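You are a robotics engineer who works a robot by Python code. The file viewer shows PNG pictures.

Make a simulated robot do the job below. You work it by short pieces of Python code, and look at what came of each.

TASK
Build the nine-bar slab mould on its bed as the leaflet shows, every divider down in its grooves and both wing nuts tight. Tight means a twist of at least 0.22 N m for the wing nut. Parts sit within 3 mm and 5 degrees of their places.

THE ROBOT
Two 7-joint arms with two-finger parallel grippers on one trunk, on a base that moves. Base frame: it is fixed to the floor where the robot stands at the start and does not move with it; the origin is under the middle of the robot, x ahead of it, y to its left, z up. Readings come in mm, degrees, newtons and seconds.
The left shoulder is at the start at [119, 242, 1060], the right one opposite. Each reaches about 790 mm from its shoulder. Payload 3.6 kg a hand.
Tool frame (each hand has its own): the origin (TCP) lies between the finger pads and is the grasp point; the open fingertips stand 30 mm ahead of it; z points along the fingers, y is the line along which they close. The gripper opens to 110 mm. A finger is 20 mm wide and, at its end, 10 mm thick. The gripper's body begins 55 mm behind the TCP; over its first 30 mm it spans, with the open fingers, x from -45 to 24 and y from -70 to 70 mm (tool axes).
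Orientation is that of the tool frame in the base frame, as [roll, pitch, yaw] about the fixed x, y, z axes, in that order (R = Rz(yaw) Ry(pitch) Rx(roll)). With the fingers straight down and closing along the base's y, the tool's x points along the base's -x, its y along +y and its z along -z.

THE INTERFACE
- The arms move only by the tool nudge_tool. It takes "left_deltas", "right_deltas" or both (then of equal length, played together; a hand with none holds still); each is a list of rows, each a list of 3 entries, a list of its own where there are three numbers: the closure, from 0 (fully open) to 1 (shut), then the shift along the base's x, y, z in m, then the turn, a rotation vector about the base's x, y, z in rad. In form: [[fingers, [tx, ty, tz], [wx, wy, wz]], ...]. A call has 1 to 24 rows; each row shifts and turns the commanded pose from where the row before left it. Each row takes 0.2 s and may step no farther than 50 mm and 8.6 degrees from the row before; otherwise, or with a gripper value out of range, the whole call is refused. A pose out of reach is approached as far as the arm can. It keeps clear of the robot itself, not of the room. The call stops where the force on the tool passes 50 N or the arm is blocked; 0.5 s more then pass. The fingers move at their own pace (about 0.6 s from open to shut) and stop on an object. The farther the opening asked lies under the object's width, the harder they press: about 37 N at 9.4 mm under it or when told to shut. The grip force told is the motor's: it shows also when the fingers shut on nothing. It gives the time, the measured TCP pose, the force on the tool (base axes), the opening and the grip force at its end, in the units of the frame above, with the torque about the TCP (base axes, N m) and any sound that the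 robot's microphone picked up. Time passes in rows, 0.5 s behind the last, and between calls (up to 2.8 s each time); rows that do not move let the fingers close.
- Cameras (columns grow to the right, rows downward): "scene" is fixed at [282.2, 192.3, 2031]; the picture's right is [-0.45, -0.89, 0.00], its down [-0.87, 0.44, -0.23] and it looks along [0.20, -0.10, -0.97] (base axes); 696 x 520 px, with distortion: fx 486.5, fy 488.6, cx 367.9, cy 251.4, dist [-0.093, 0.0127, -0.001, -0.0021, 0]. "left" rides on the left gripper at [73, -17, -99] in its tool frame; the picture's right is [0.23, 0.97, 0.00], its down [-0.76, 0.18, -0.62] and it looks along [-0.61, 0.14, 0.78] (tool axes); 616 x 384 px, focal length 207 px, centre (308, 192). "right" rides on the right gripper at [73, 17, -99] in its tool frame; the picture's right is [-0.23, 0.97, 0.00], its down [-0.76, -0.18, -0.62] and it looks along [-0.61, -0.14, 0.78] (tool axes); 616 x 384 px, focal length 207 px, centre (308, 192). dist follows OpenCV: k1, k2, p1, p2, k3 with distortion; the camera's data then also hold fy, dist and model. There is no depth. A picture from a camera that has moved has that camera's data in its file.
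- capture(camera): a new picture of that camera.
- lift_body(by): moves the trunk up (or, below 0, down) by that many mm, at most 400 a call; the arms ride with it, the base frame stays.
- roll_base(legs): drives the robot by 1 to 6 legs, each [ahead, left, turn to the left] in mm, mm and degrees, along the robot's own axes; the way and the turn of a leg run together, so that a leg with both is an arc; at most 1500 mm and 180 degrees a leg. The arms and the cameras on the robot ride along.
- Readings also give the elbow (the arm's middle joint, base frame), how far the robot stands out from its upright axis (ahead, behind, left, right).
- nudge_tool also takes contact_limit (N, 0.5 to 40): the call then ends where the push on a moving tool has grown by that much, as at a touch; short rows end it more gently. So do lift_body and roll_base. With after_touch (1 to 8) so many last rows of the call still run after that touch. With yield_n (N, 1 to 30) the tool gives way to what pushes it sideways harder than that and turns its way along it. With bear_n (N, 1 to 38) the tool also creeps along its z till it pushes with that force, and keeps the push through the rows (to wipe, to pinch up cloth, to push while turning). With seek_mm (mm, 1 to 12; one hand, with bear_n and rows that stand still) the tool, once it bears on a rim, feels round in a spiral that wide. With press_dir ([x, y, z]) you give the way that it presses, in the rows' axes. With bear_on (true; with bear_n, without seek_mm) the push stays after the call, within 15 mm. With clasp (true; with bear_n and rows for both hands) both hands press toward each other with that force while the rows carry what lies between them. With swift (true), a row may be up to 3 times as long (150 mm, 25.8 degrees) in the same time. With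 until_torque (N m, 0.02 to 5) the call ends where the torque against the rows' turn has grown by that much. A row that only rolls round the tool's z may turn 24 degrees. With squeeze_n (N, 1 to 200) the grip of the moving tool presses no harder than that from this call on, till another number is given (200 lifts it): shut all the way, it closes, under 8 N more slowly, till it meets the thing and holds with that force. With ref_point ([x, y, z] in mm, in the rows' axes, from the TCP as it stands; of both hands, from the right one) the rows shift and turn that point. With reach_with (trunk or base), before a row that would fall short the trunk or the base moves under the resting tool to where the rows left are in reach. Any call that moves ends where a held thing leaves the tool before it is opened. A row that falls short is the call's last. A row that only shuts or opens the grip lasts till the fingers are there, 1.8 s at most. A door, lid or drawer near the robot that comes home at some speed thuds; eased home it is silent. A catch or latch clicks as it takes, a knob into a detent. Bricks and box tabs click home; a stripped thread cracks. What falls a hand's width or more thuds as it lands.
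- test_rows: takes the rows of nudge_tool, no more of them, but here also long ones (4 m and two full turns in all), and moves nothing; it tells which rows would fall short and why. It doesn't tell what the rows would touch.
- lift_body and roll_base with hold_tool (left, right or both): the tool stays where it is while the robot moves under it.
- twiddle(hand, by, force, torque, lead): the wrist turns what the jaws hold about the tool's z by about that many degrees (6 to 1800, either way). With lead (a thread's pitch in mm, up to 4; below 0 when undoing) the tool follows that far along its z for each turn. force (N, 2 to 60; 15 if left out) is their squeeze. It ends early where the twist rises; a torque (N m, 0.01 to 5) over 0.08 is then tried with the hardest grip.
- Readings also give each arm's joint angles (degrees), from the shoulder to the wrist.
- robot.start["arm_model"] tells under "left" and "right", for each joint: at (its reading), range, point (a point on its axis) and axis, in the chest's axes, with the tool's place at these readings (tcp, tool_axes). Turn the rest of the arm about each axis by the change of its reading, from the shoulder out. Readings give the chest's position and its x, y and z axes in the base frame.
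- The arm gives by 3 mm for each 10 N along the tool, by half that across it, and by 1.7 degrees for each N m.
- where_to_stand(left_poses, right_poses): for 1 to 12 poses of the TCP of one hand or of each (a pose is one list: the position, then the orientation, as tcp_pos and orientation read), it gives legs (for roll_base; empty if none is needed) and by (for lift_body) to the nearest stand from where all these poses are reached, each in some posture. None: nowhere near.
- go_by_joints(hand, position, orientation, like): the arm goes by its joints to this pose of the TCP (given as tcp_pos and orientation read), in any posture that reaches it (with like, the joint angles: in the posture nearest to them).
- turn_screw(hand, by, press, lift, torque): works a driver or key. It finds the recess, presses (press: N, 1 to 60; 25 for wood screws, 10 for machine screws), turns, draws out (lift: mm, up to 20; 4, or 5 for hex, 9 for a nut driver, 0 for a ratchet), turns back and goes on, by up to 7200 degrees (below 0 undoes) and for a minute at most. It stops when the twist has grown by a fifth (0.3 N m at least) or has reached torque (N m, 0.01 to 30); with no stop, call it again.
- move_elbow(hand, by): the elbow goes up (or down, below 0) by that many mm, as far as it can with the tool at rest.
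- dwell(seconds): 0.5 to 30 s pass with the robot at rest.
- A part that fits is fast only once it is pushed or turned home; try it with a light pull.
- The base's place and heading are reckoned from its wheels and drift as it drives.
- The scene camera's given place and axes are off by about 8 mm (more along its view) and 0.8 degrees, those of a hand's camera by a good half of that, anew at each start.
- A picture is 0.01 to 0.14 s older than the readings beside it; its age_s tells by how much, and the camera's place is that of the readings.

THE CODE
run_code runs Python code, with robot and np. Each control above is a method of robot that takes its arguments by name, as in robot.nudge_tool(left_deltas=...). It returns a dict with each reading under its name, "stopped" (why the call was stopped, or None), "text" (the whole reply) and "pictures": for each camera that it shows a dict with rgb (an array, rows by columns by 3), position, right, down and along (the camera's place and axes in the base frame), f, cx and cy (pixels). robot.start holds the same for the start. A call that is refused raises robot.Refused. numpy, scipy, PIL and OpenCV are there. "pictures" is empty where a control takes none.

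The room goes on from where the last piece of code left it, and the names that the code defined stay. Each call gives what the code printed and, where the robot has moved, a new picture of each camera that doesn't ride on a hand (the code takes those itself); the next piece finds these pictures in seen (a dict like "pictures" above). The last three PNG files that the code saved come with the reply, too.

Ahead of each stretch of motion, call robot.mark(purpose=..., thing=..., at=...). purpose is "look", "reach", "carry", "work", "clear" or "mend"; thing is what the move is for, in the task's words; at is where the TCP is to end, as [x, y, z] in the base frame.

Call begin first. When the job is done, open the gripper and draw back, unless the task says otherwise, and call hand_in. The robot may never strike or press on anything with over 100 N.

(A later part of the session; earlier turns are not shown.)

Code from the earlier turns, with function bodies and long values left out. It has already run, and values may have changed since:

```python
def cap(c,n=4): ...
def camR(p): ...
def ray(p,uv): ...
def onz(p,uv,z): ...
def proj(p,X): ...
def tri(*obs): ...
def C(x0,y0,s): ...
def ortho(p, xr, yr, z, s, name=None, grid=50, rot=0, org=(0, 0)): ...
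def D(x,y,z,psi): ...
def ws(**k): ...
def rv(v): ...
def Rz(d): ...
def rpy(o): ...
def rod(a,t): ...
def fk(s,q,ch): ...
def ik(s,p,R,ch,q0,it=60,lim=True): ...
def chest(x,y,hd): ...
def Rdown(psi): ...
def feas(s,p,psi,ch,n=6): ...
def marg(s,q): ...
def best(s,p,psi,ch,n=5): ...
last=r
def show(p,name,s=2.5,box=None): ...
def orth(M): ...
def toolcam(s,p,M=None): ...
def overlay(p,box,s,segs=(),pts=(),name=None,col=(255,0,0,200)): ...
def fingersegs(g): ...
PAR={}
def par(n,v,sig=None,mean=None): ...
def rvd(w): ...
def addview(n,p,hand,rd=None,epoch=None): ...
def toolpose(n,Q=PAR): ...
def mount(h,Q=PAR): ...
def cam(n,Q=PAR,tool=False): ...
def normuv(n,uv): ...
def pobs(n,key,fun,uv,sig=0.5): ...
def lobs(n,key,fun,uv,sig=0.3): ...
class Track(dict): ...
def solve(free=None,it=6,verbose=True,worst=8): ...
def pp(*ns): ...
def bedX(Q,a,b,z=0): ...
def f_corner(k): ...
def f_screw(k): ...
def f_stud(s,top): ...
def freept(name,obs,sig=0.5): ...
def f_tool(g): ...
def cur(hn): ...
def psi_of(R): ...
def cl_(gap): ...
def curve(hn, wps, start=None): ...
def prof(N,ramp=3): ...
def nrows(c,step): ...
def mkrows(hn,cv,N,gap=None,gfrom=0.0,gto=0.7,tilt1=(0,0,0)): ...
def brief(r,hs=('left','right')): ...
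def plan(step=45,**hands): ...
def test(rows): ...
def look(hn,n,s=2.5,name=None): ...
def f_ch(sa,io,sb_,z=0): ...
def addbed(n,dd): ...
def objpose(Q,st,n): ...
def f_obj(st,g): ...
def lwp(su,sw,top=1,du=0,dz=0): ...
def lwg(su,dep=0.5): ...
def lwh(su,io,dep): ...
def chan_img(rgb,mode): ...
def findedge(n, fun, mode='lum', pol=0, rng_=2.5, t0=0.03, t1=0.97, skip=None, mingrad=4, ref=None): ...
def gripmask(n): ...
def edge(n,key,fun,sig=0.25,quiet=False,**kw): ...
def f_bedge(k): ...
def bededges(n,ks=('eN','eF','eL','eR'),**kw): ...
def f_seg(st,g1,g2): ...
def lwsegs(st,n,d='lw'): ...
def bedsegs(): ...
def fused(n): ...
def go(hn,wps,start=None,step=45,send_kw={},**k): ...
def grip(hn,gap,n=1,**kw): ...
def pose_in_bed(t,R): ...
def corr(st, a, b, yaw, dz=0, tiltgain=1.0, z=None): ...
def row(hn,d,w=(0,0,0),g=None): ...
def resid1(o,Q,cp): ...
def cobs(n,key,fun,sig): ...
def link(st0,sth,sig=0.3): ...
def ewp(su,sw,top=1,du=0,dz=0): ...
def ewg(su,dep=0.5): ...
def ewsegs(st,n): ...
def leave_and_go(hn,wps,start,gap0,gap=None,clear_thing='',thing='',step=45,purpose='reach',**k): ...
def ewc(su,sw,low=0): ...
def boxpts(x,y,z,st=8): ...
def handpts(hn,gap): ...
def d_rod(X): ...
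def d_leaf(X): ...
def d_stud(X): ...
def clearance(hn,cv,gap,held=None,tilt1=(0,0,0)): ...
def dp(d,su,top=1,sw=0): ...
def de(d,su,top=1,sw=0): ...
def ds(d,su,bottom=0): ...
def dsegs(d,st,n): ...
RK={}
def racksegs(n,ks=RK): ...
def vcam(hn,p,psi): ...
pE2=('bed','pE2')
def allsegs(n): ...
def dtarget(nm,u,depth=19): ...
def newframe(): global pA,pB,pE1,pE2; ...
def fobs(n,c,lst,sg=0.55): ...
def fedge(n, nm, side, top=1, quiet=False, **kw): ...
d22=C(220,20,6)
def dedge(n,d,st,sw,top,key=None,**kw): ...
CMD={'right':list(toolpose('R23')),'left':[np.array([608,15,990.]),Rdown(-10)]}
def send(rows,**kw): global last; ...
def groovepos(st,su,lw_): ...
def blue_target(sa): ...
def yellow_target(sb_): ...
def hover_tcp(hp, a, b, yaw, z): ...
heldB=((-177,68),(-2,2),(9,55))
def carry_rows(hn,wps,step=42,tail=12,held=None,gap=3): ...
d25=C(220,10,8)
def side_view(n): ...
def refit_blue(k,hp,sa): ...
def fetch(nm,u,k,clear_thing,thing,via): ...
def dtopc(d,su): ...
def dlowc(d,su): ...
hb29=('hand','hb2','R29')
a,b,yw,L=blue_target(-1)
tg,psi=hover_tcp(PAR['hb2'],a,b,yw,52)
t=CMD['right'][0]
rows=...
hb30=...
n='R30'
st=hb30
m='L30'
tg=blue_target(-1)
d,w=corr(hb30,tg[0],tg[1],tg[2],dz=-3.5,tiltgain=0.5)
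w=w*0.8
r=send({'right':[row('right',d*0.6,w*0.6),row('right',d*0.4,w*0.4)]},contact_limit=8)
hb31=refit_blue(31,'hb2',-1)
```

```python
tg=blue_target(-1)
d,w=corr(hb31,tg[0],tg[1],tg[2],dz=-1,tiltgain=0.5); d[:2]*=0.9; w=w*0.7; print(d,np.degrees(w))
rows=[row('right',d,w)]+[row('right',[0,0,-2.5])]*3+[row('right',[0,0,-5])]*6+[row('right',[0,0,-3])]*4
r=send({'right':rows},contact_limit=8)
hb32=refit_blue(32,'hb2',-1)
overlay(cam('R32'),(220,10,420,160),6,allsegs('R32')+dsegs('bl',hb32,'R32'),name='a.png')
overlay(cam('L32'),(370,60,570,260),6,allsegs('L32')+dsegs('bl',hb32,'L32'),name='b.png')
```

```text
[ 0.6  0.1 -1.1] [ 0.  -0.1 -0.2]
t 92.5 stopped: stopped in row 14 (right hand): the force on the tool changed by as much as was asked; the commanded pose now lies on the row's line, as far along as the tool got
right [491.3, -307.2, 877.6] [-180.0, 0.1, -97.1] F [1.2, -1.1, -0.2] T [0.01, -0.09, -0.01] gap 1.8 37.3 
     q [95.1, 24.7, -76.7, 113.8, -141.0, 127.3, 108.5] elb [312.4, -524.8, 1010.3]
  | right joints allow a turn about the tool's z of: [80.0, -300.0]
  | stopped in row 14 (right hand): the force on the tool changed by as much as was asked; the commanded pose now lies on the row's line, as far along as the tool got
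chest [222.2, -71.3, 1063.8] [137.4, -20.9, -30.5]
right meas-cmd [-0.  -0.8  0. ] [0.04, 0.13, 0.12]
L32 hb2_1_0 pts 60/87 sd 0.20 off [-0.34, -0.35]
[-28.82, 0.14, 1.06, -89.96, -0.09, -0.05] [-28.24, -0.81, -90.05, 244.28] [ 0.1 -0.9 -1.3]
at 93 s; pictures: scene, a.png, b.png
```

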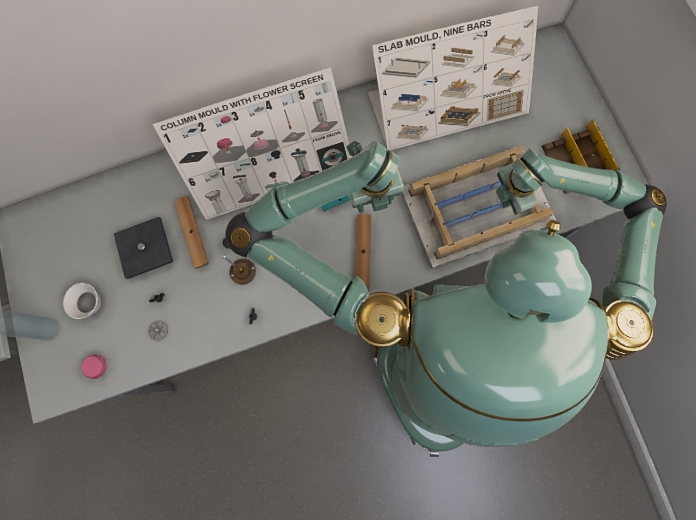

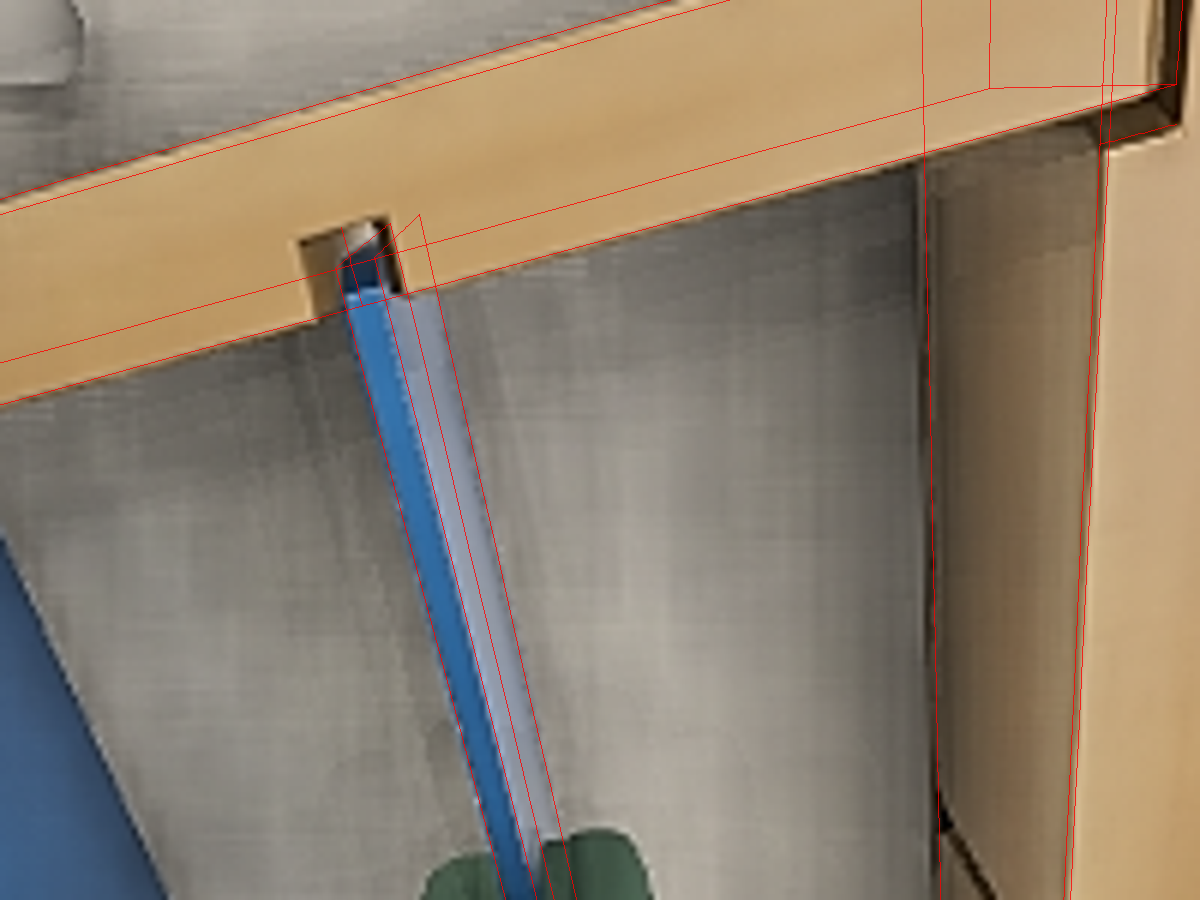

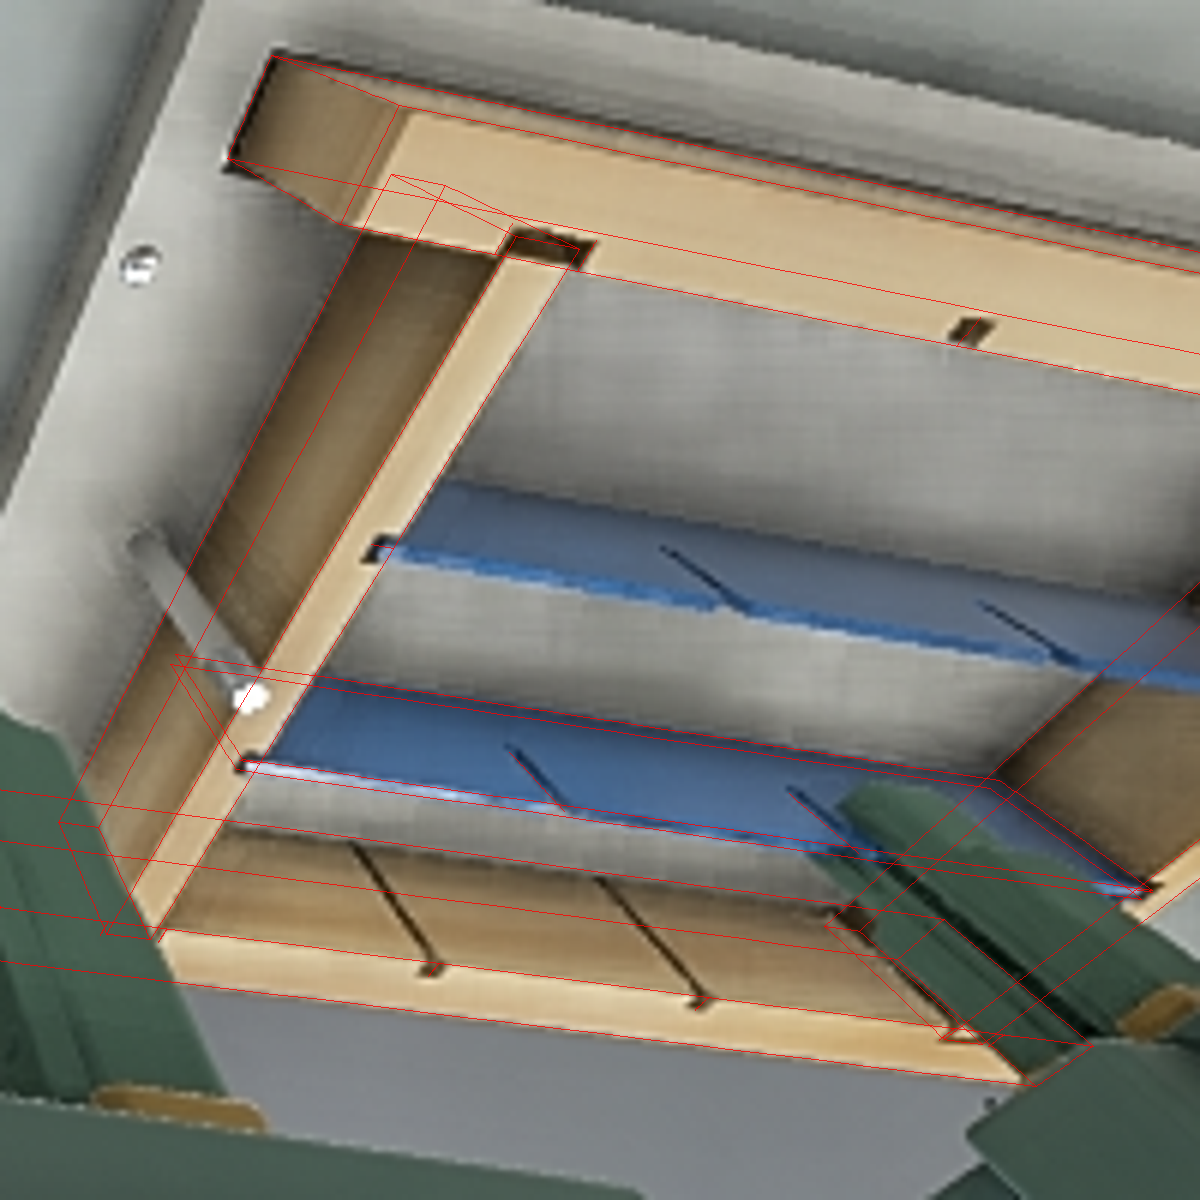

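```python
print(dtarget('y1',9),dtarget('y2',9),PAR['ye'],PAR['bl'])
res=fetch('y1',9,33,'blue long divider','yellow cross divider',[(497,-375,945,-75),(510,-520,945,-20)])
show(cam('R33'),'b.png',2.6)
overlay(cam('L33'),(370,60,570,260),6,allsegs('L33'),name='c.png')
```

```text
(array([ 523. , -562.6,  865.9]), np.float64(-7.14754349061984)) (array([ 513.5, -641.8,  865.9]), np.float64(-7.111367157762365)) [85.1  1.5 44.2 27.4 20.2] [121.    1.5  44.   39.4  23. ]
{'rod': (634, [491.0, -306.0, 878.0, -97.0]), 'leaf': (171, [523.0, -563.0, 886.0, -7.0]), 'stud': (29, [499.0, -400.0, 945.0, -66.0])}
21 rows: every row is in reach
t 93.1 stopped: None
right [490.9, -307.9, 875.6] [179.9, 0.1, -97.1] F [0.2, -0.5, 0.0] T [0.03, -0.01, 0.02] gap 17.8 0.1 
     q [95.0, 24.8, -76.7, 113.9, -141.0, 127.3, 108.6] elb [314.6, -526.9, 1009.7]
  | right joints allow a turn about the tool's z of: [80.0, -300.0]
chest [222.1, -71.2, 1063.9] [137.4, -20.9, -30.5]
right meas-cmd [-0.4 -1.5 -2. ] [0.05, 0.23, 0.12]
t 97.5 stopped: None
right [523.5, -565.6, 863.3] [180.0, 0.2, -7.4] F [-0.6, -0.7, 0.1] T [-0.01, 0.03, 0.0] gap 17.8 0.0 
     q [108.4, 42.1, -94.8, 81.3, -121.1, 105.5, -17.5] elb [237.0, -577.3, 1068.4]
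  | right joints allow a turn about the tool's z of: [210.0, -160.0]
chest [222.0, -71.3, 1063.9] [137.4, -20.9, -30.5]
right meas-cmd [ 0.5 -3.  -2.6] [0.03, 0.2, -0.25]
R33 r_y1_1_1 pts 193/259 sd 0.20 off [0.9, 1.24]
in tool [-1.2 -1.8 18.5] -0.2563898906470179
at 98 s; pictures: scene, a.png, b.png, c.png
```

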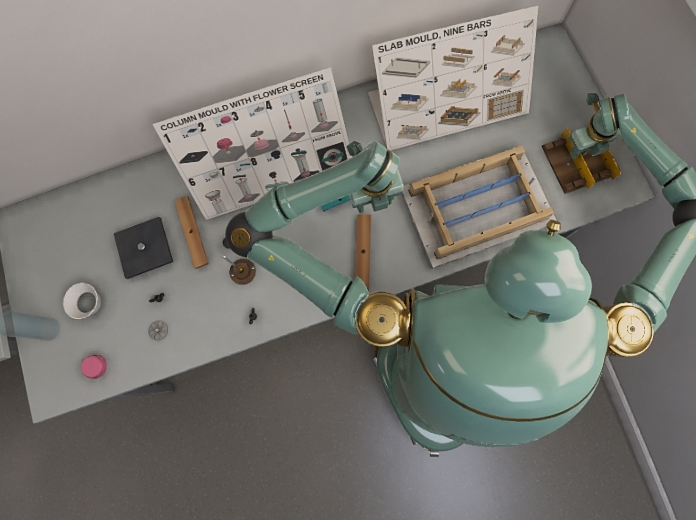

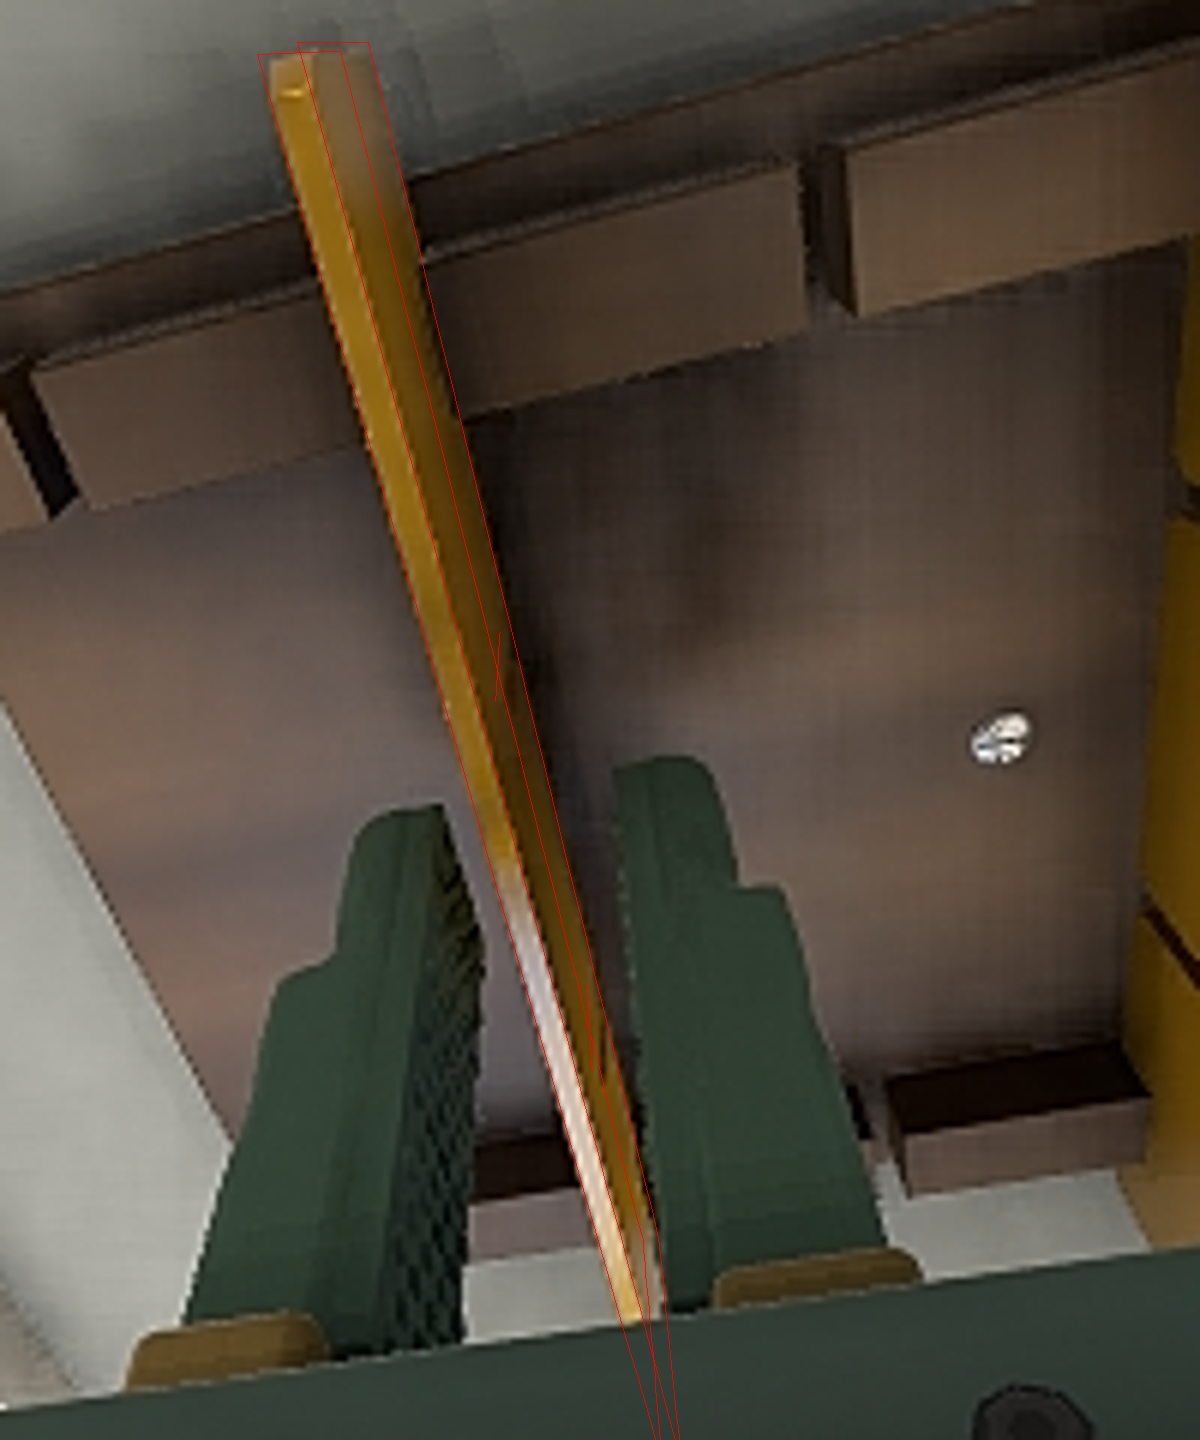

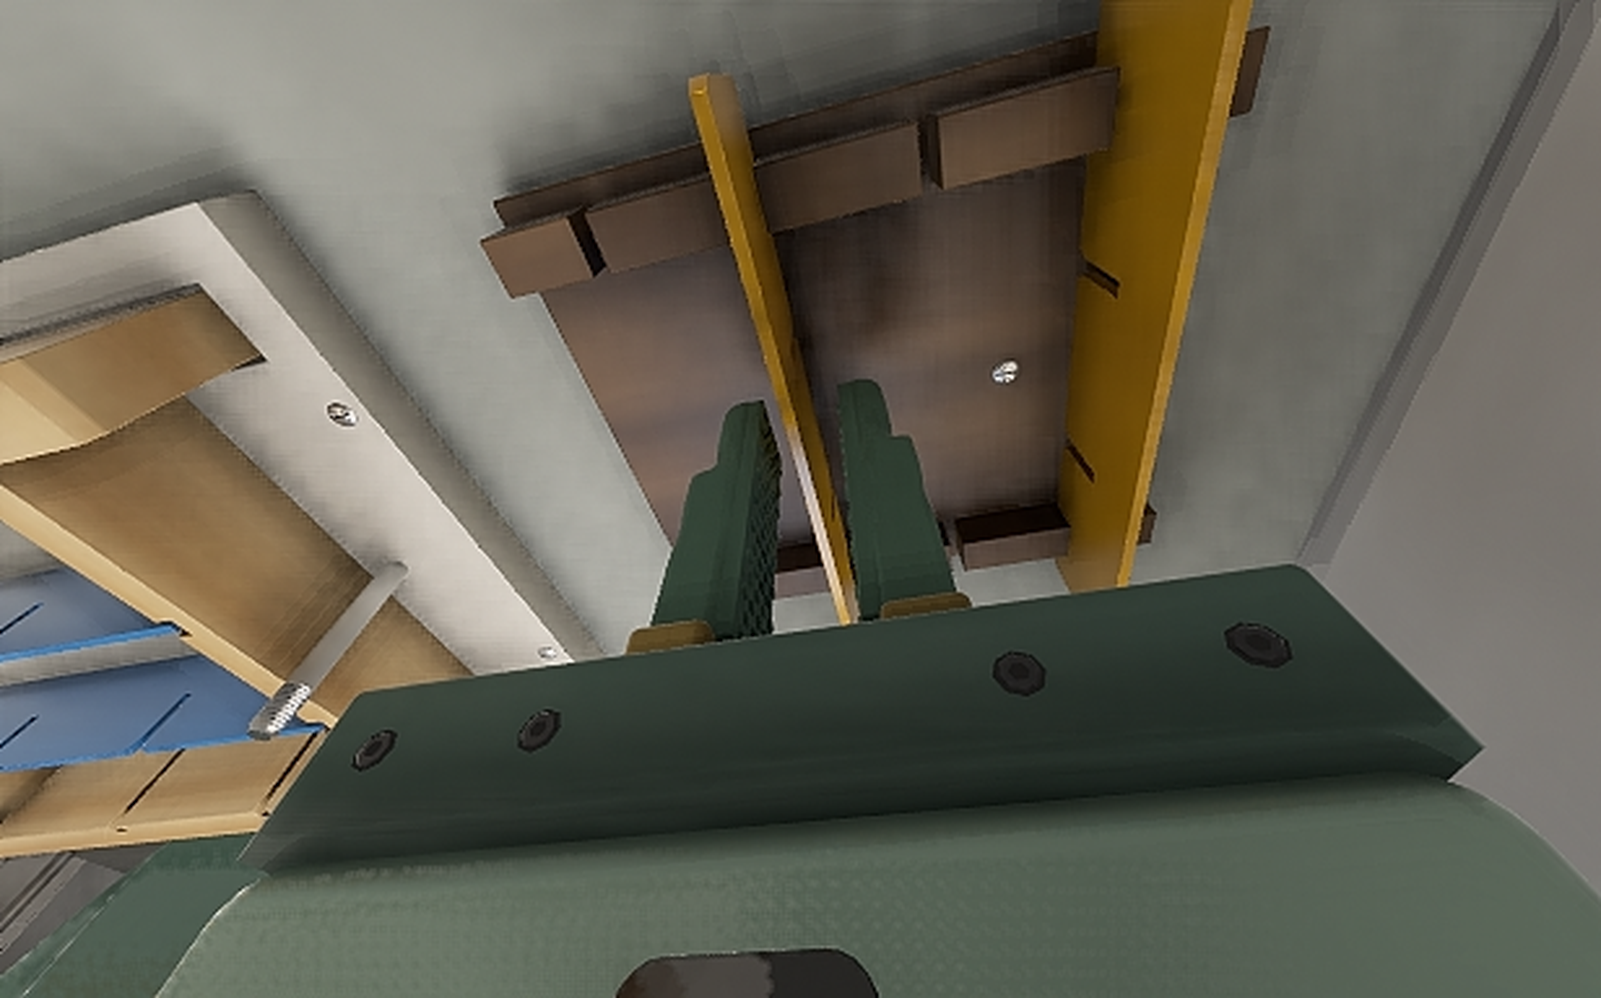

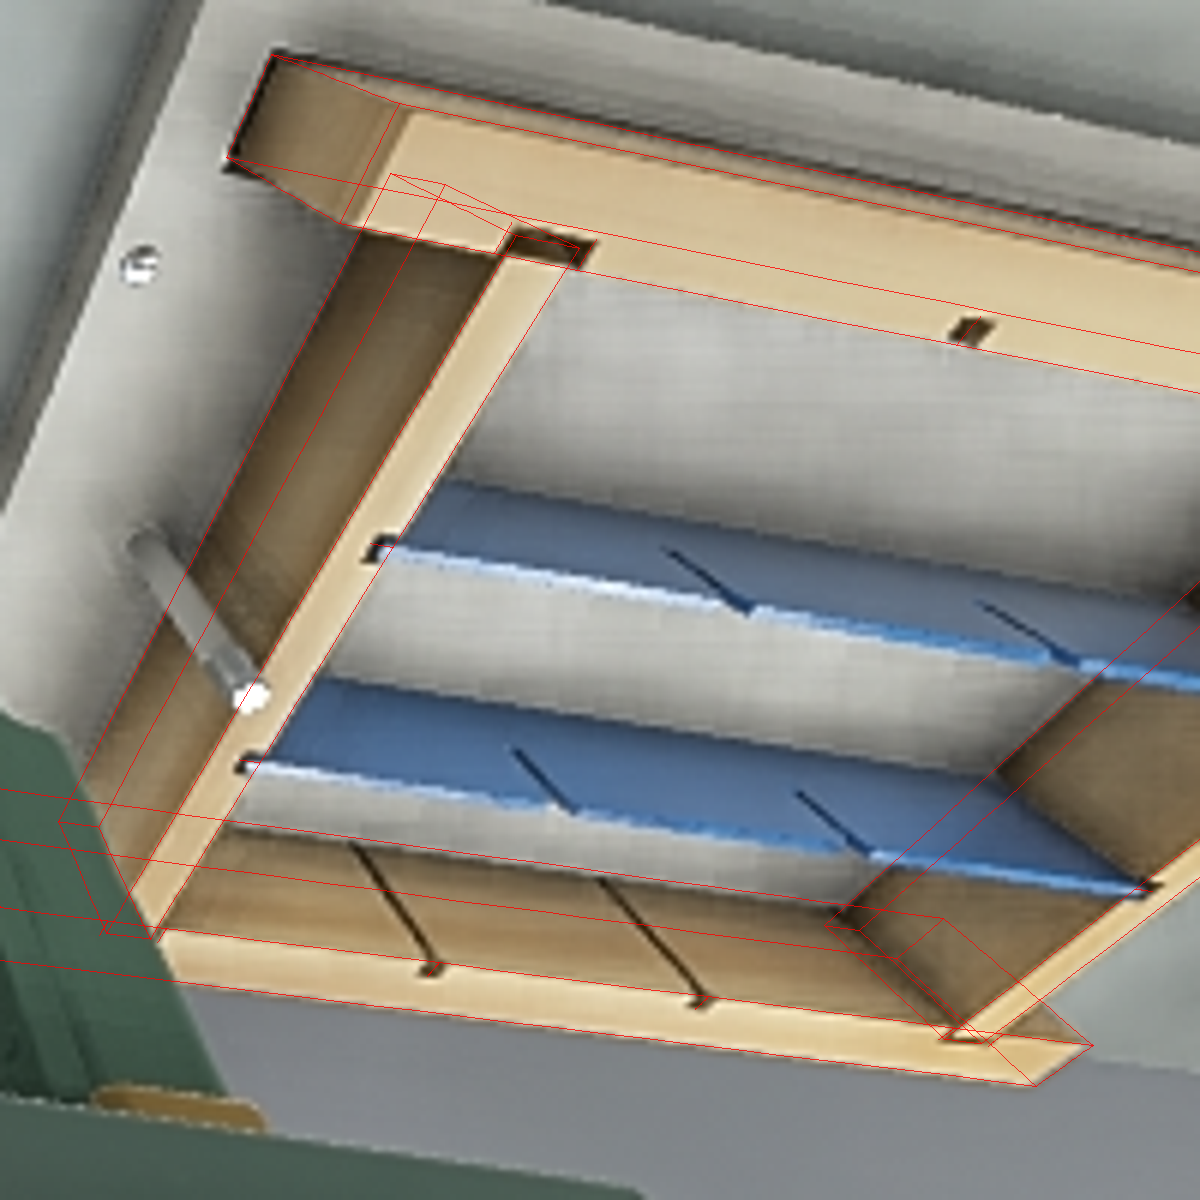

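```python
pobs('R33','y1e',f_obj(RK['y1'],dtopc('ye',1)),d22(291,94),0.6)
solve(verbose=False,it=3); t,R=objpose(PAR,RK['y1'],None); tt,Rt=toolpose('R33'); e=Rt.T@(t+R@[9,0,35]-tt); print(e,psi_of(R)-psi_of(Rt),PAR['dch'])
d=Rt@np.array([0,e[1]*0.8,0])
robot.mark(purpose='reach',thing='yellow cross divider',at=[round(float(x)) for x in CMD['right'][0]+d])
r=send({'right':[row('right',d,g=10),row('right',[0,0,0],g=0)]})
look('right','R34')
tt,Rt=toolpose('R34'); h=Rt.T@(t-tt); print(h)
par('hy1',[h[0],0,h[2],0,0,0],[2,0.2,2,0.3,0.3,0.6]); hy34=('hand','hy1','R34'); link(RK['y1'],hy34)
dedge('R34','ye',hy34,1,1,t0=0.65,t1=0.97,rng_=4)
solve(verbose=False,it=3); print(PAR['hy1'])
overlay(cam('R34'),(220,10,420,210),6,dsegs('ye',hy34,'R34'),name='a.png')
```

```text
[-1.7 -1.8 18.5] 0.2506403715958534 [2.]
t 98.0 stopped: None
right [524.1, -562.5, 865.6] [179.9, 0.2, -7.3] F [-0.4, -0.3, 0.3] T [-0.03, 0.01, 0.03] gap 1.7 36.9 
     q [108.5, 42.1, -94.8, 81.8, -121.2, 105.5, -17.1] elb [237.0, -577.3, 1068.4]
  | right joints allow a turn about the tool's z of: [210.0, -160.0]
chest [222.1, -71.4, 1063.9] [137.4, -20.9, -30.5]
right meas-cmd [ 0.9 -1.3 -0.3] [-0.07, 0.21, -0.15]
[-9.7  0.5 54.7]
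R34 hy1_1_1 pts 169/169 sd 0.20 off [-0.71, -1.3]
[-9.7 -0.1 54.7  0.2 -0.1  0.1]
at 98 s; pictures: scene, a.png
```

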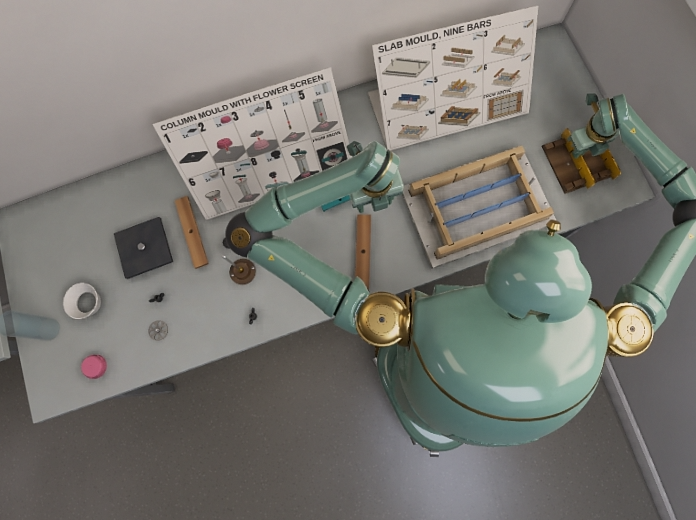

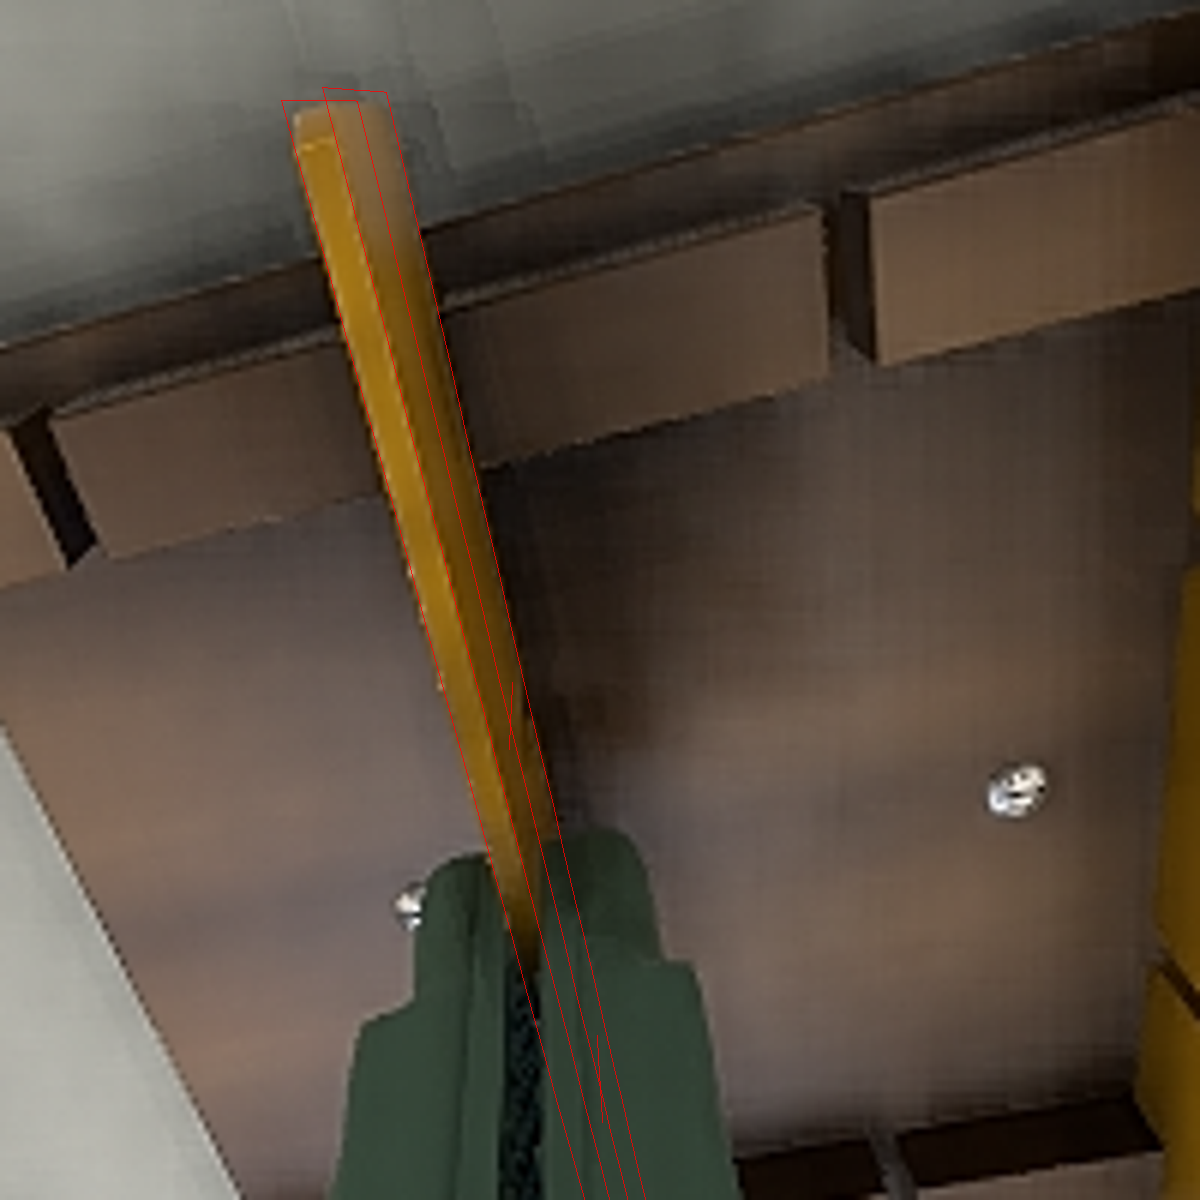

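```python
pobs('R34','y1e',f_obj(hy34,dtopc('ye',1)),C(220,10,6)(315,146),0.6); solve(verbose=False,it=2); print(PAR['hy1'])
tg=yellow_target(1); print(tg)
g,ps=hover_tcp(PAR['hy1'],tg[0],tg[1],tg[2],52); print(g,ps)
heldY=((-95,76),(-2,2),(9,55)); t0=CMD['right'][0]; s0=psi_of(CMD['right'][1])
rows=carry_rows('right',[(t0[0],t0[1],900,s0),(t0[0]+1,t0[1]+20,940,s0),(520,-400,960,s0),(g[0]-4,g[1]-35,952,ps),(g[0],g[1],g[2],ps)],held=heldY)
r=test(rows)
if 'every row' in r['text']:
    robot.mark(purpose='carry',thing='yellow cross divider',at=g.round().tolist()); r=send(rows)
    look('right','R35'); look('left','L35'); hy35=('hand','hy1','R35')
    show(cam('R35'),'c.png',2.6)
    overlay(cam('R35'),(220,10,420,210),6,allsegs('R35')+dsegs('ye',hy35,'R35'),name='a.png')
    overlay(cam('L35'),(370,60,570,260),6,allsegs('L35')+dsegs('ye',hy35,'L35'),name='b.png')
    print(pose_in_bed(*objpose(PAR,hy35,None)).round(2).tolist())
```

```text
[-10.2  -0.1  54.7   0.2  -0.1   0.5]
(np.float64(0.10518909774094709), np.float64(38.89750075636795), np.float64(0.15133765989332254), np.float64(172.75468716868482))
[ 542.  -218.7  925.9] -7.16668620731369
{'rod': (524, [542.0, -222.0, 939.0, -7.0]), 'leaf': (122, [523.0, -561.0, 866.0, -7.0]), 'stud': (19, [520.0, -397.0, 960.0, -7.0])}
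16 rows: every row is in reach
t 101.5 stopped: None
right [541.5, -220.9, 924.1] [180.0, 0.2, -7.4] F [-0.2, 0.2, -0.5] T [0.02, 0.05, 0.02] gap 1.7 37.2 
     q [111.2, 7.4, -85.3, 98.6, -122.8, 116.1, 29.7] elb [376.4, -457.5, 1086.5]
  | right joints allow a turn about the tool's z of: [160.0, -200.0]
chest [222.7, -71.6, 1063.9] [137.4, -20.9, -30.5]
right meas-cmd [-0.5 -2.2 -1.8] [0.03, 0.2, -0.23]
[-0.29, 37.28, 50.68, -0.04, -0.14, -0.37]
at 102 s; pictures: scene, c.png, a.png, b.png
```

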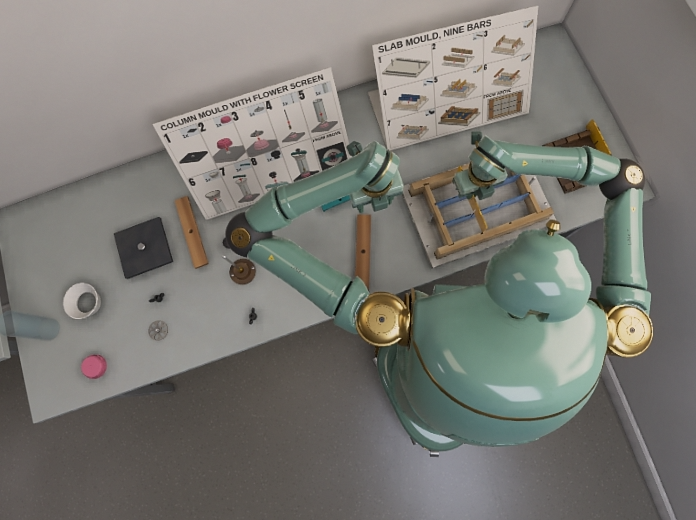

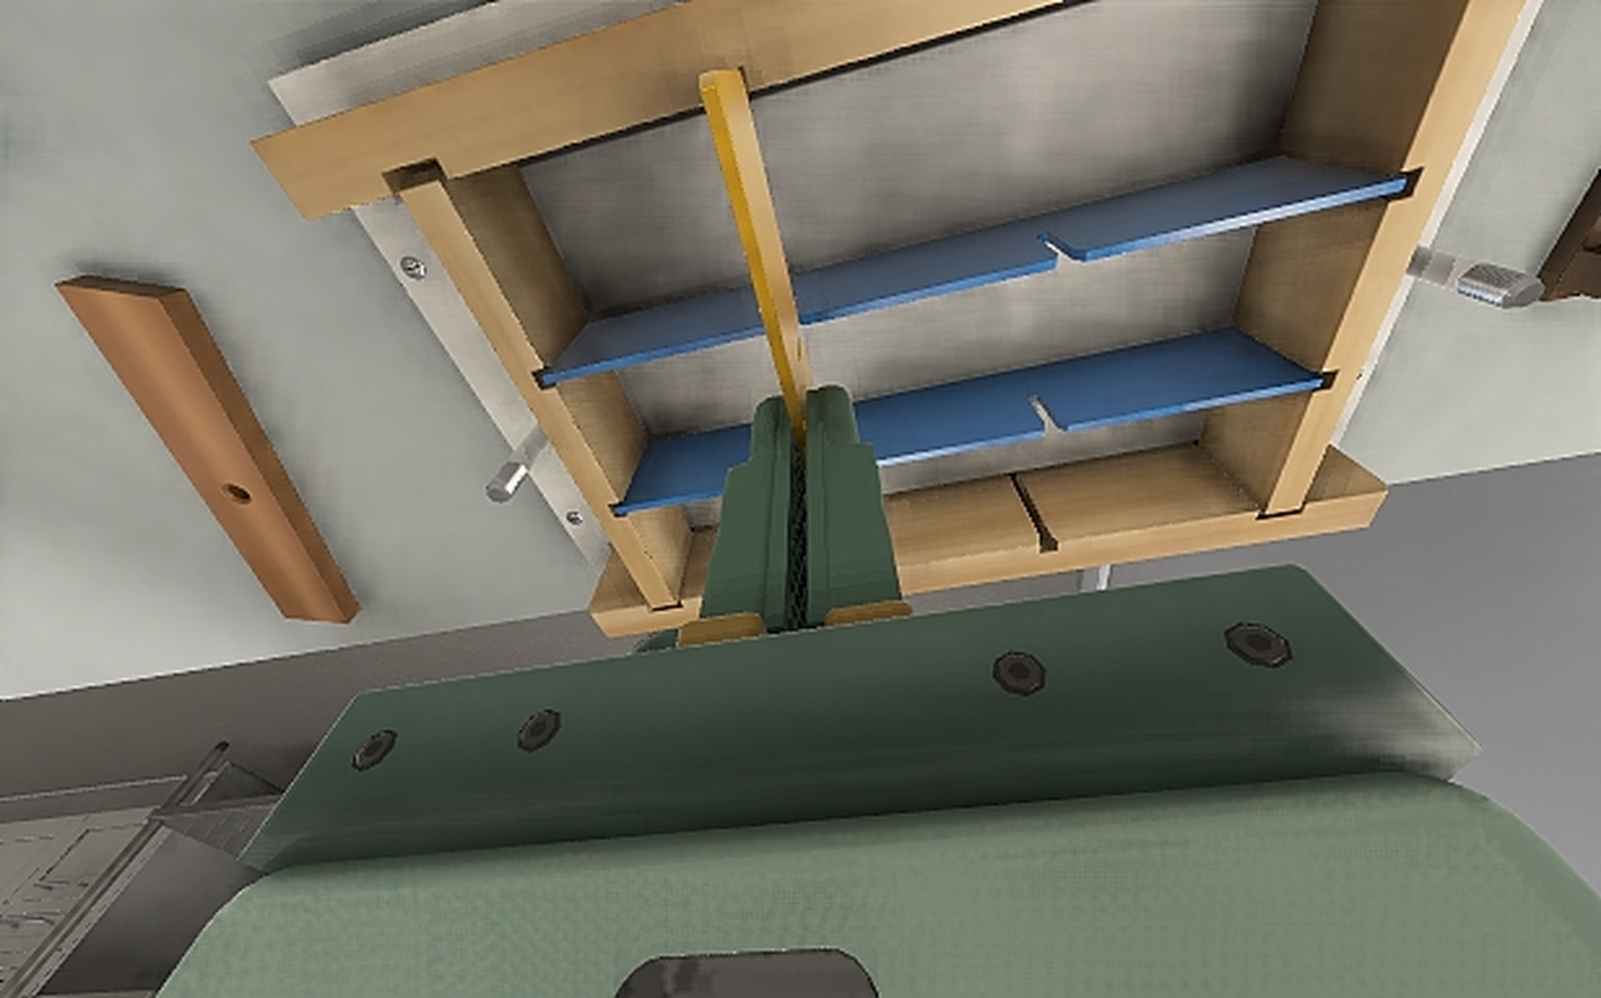

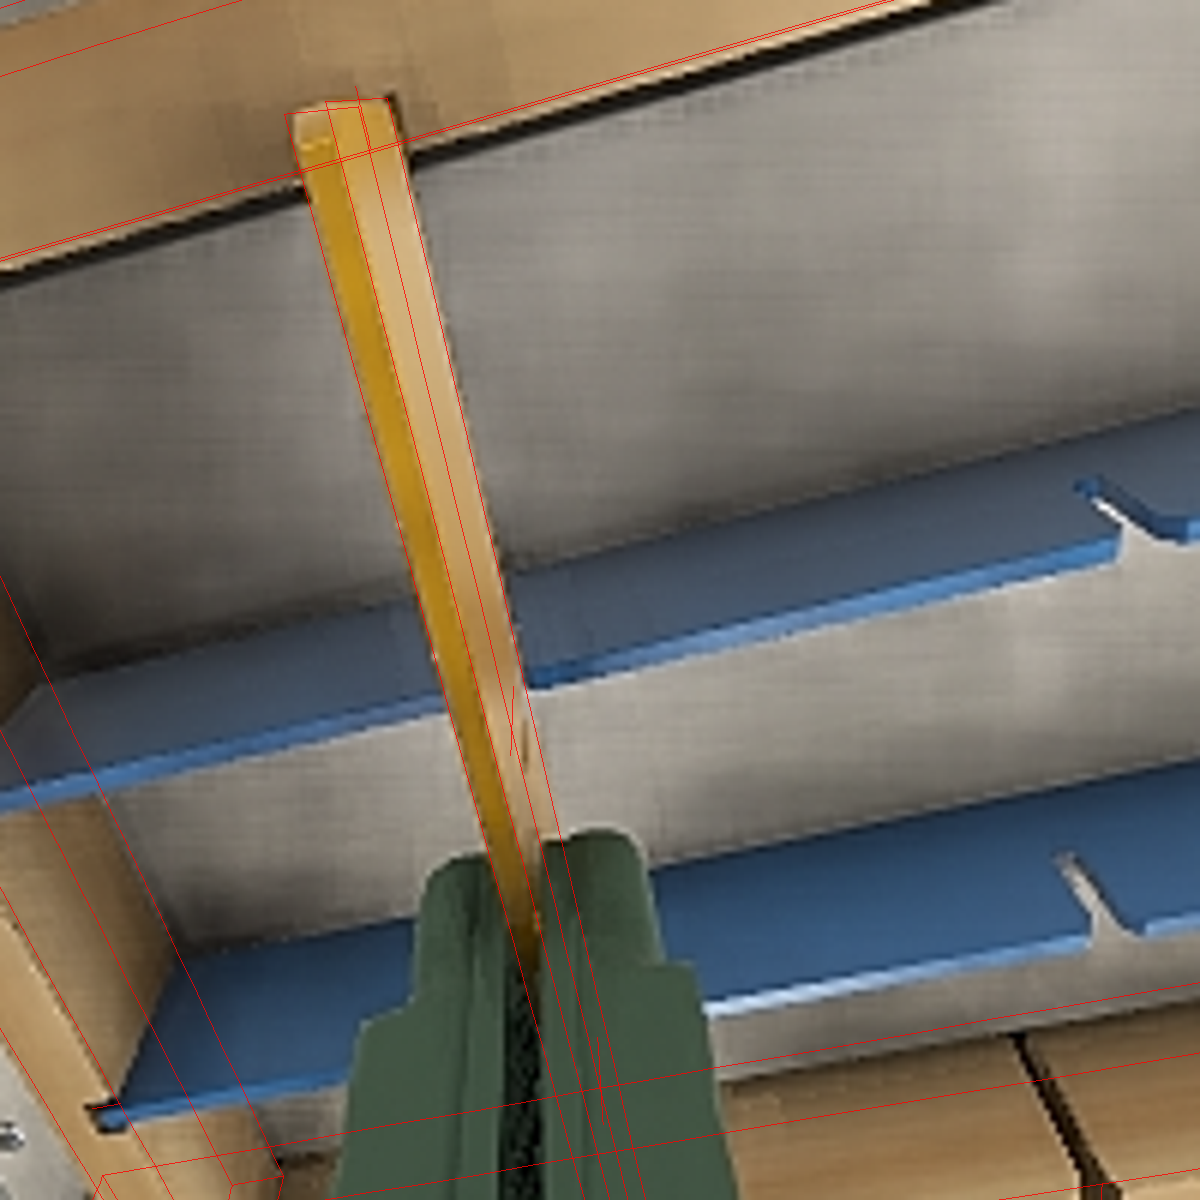

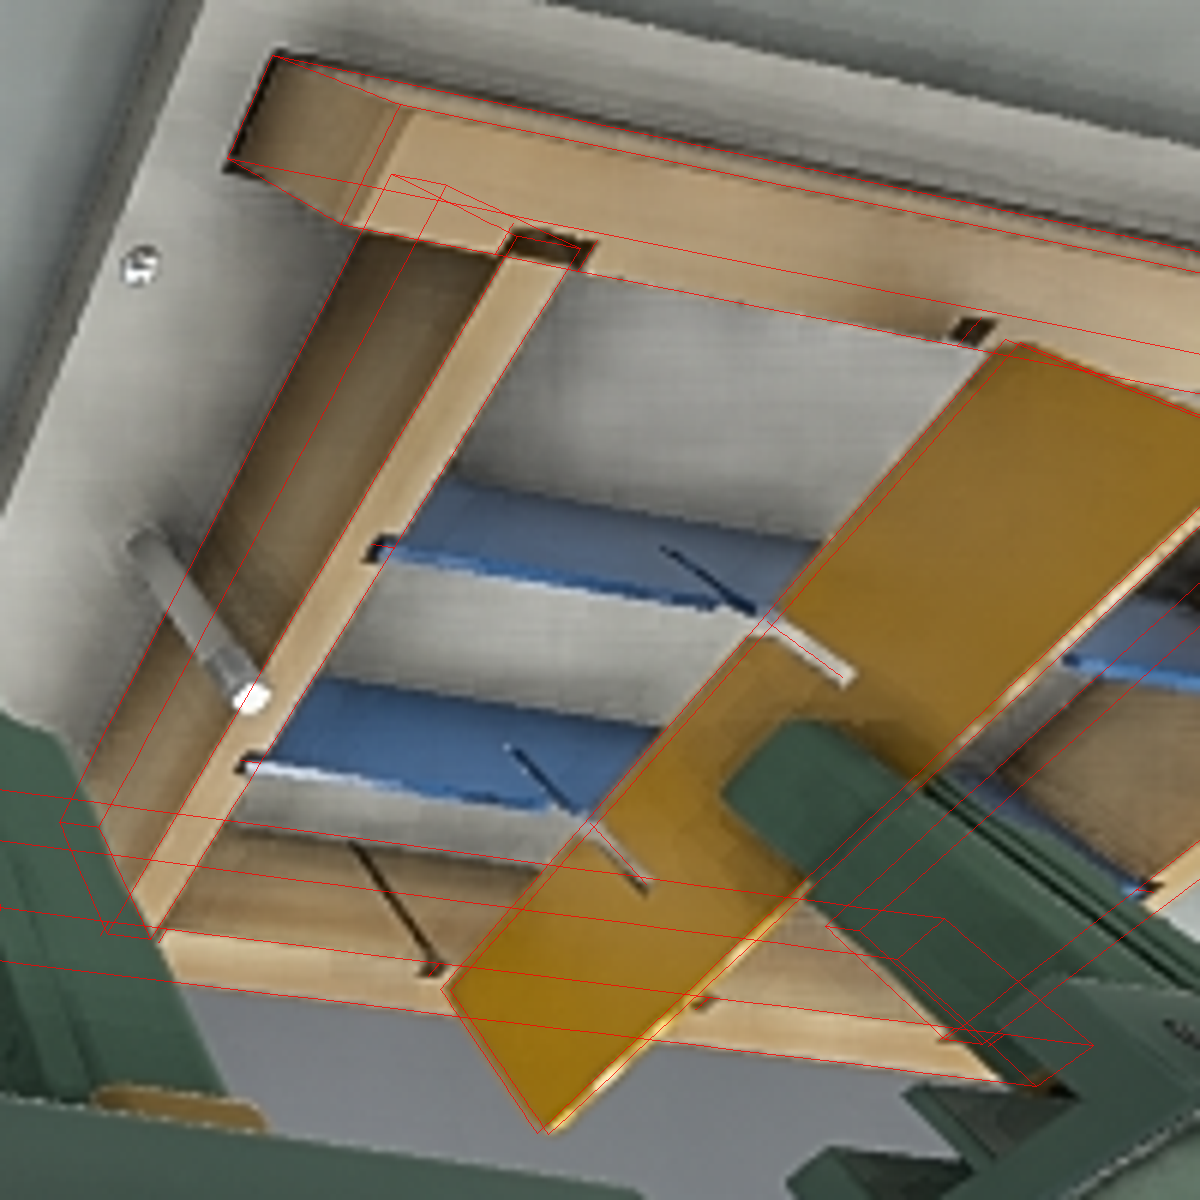

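```python
par('pb1',[26.9,-0.8,0,-90,0,0],[1,2,0.5,0.5,1,0.3]); par('pb2',[-28.2,-0.8,0,-90,0,0],[1,2,0.5,0.5,1,0.3]); pb1=('bed','pb1'); pb2=('bed','pb2')
def endedge(n,d,st,su,sw,**kw):
    R=objpose(PAR,st,None)[1]
    edge(n,'%s_end%d'%(st[1],su),f_seg(st,de(d,su,0,sw),de(d,su,1,sw)),mode='blue' if d=='bl' else 'yel',ref=R@[-su,0,0.],t0=0.15,t1=0.85,**kw)
def refit_yel(k,hp,sb,newlook=True,quiet=True,ends=True):
    n='R%d'%k; m='L%d'%k
    if newlook: look('right',n); look('left',m)
    st=('hand',hp,n)
    fedge(n,'E1',1,t0=0.1,t1=0.9,quiet=quiet); fedge(n,'E2',1,t0=0.1,t1=0.9,quiet=quiet); fedge(n,'B',-1,t0=0.1,t1=0.9,quiet=quiet); fedge(n,'A',1,t0=0.05,t1=0.95,quiet=quiet)
    dedge(n,'ye',st,1,1,t0=0.65,t1=0.93,quiet=quiet)
    bededges(m,('eF','eL'),quiet=True); fedge(m,'B',-1,t0=0.17,t1=0.75,quiet=quiet); fedge(m,'A',1,t0=0.05,t1=0.8,quiet=quiet)
    dedge(m,'ye',st,1,0,t0=0.05,t1=0.95,quiet=quiet)
    if ends: endedge(m,'ye',st,-1,1,quiet=quiet); endedge(m,'ye',st,1,1,quiet=quiet)
    solve(verbose=False,it=3); print(pose_in_bed(*objpose(PAR,st,None)).round(2).tolist(),np.round(yellow_target(sb),2).tolist(),toolpose(n)[0]-CMD['right'][0],PAR[hp]); return st
pobs('R35','y1e',f_obj(hy35,dtopc('ye',1)),C(220,10,6)(315,146),0.6)
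hy35=refit_yel(35,'hy1',1,False,quiet=False)
overlay(cam('R35'),(380,50,580,230),7,allsegs('R35')+dsegs('bl',pb1,'R35')+dsegs('bl',pb2,'R35'),name='a.png')
overlay(cam('L35'),(430,100,580,260),8,allsegs('L35')+dsegs('ye',hy35,'L35')+dsegs('bl',pb1,'R35')+dsegs('bl',pb2,'R35'),name='b.png')
show(cam('L35'),'c.png',8,(430,100,580,260))
```

```text
R35 E1_1_1 pts 217/217 sd 0.20 off [-1.01, -1.24]
R35 E2_1_1 pts 277/278 sd 0.20 off [-1.35, -1.14]
R35 B_-1_1 pts 232/348 sd 0.20 off [2.16, 2.27]
R35 A_1_1 pts 263/385 sd 0.20 off [-1.43, -1.27]
R35 hy1_1_1 pts 140/140 sd 0.20 off [0.13, 0.4]
L35 B_-1_1 pts 147/200 sd 0.28 off [-0.14, 0.06]
L35 A_1_1 pts 140/188 sd 0.24 off [0.02, -0.04]
L35 hy1_1_0 pts 169/184 sd 0.20 off [0.22, -0.19]
L35 hy1_end-1 pts 29/29 sd 0.20 off [-0.31, -0.41]
L35 hy1_end1 pts 47/47 sd 0.35 off [-1.05, -1.05]
[0.3, 37.11, 50.37, -0.05, -0.1, -0.16] [0.08, 38.87, 0.16, 172.74] [ 0.4 -1.9 -2.1] [-10.5  -0.   54.2   0.2  -0.1   0.3]
at 102 s; pictures: a.png, b.png, c.png
```

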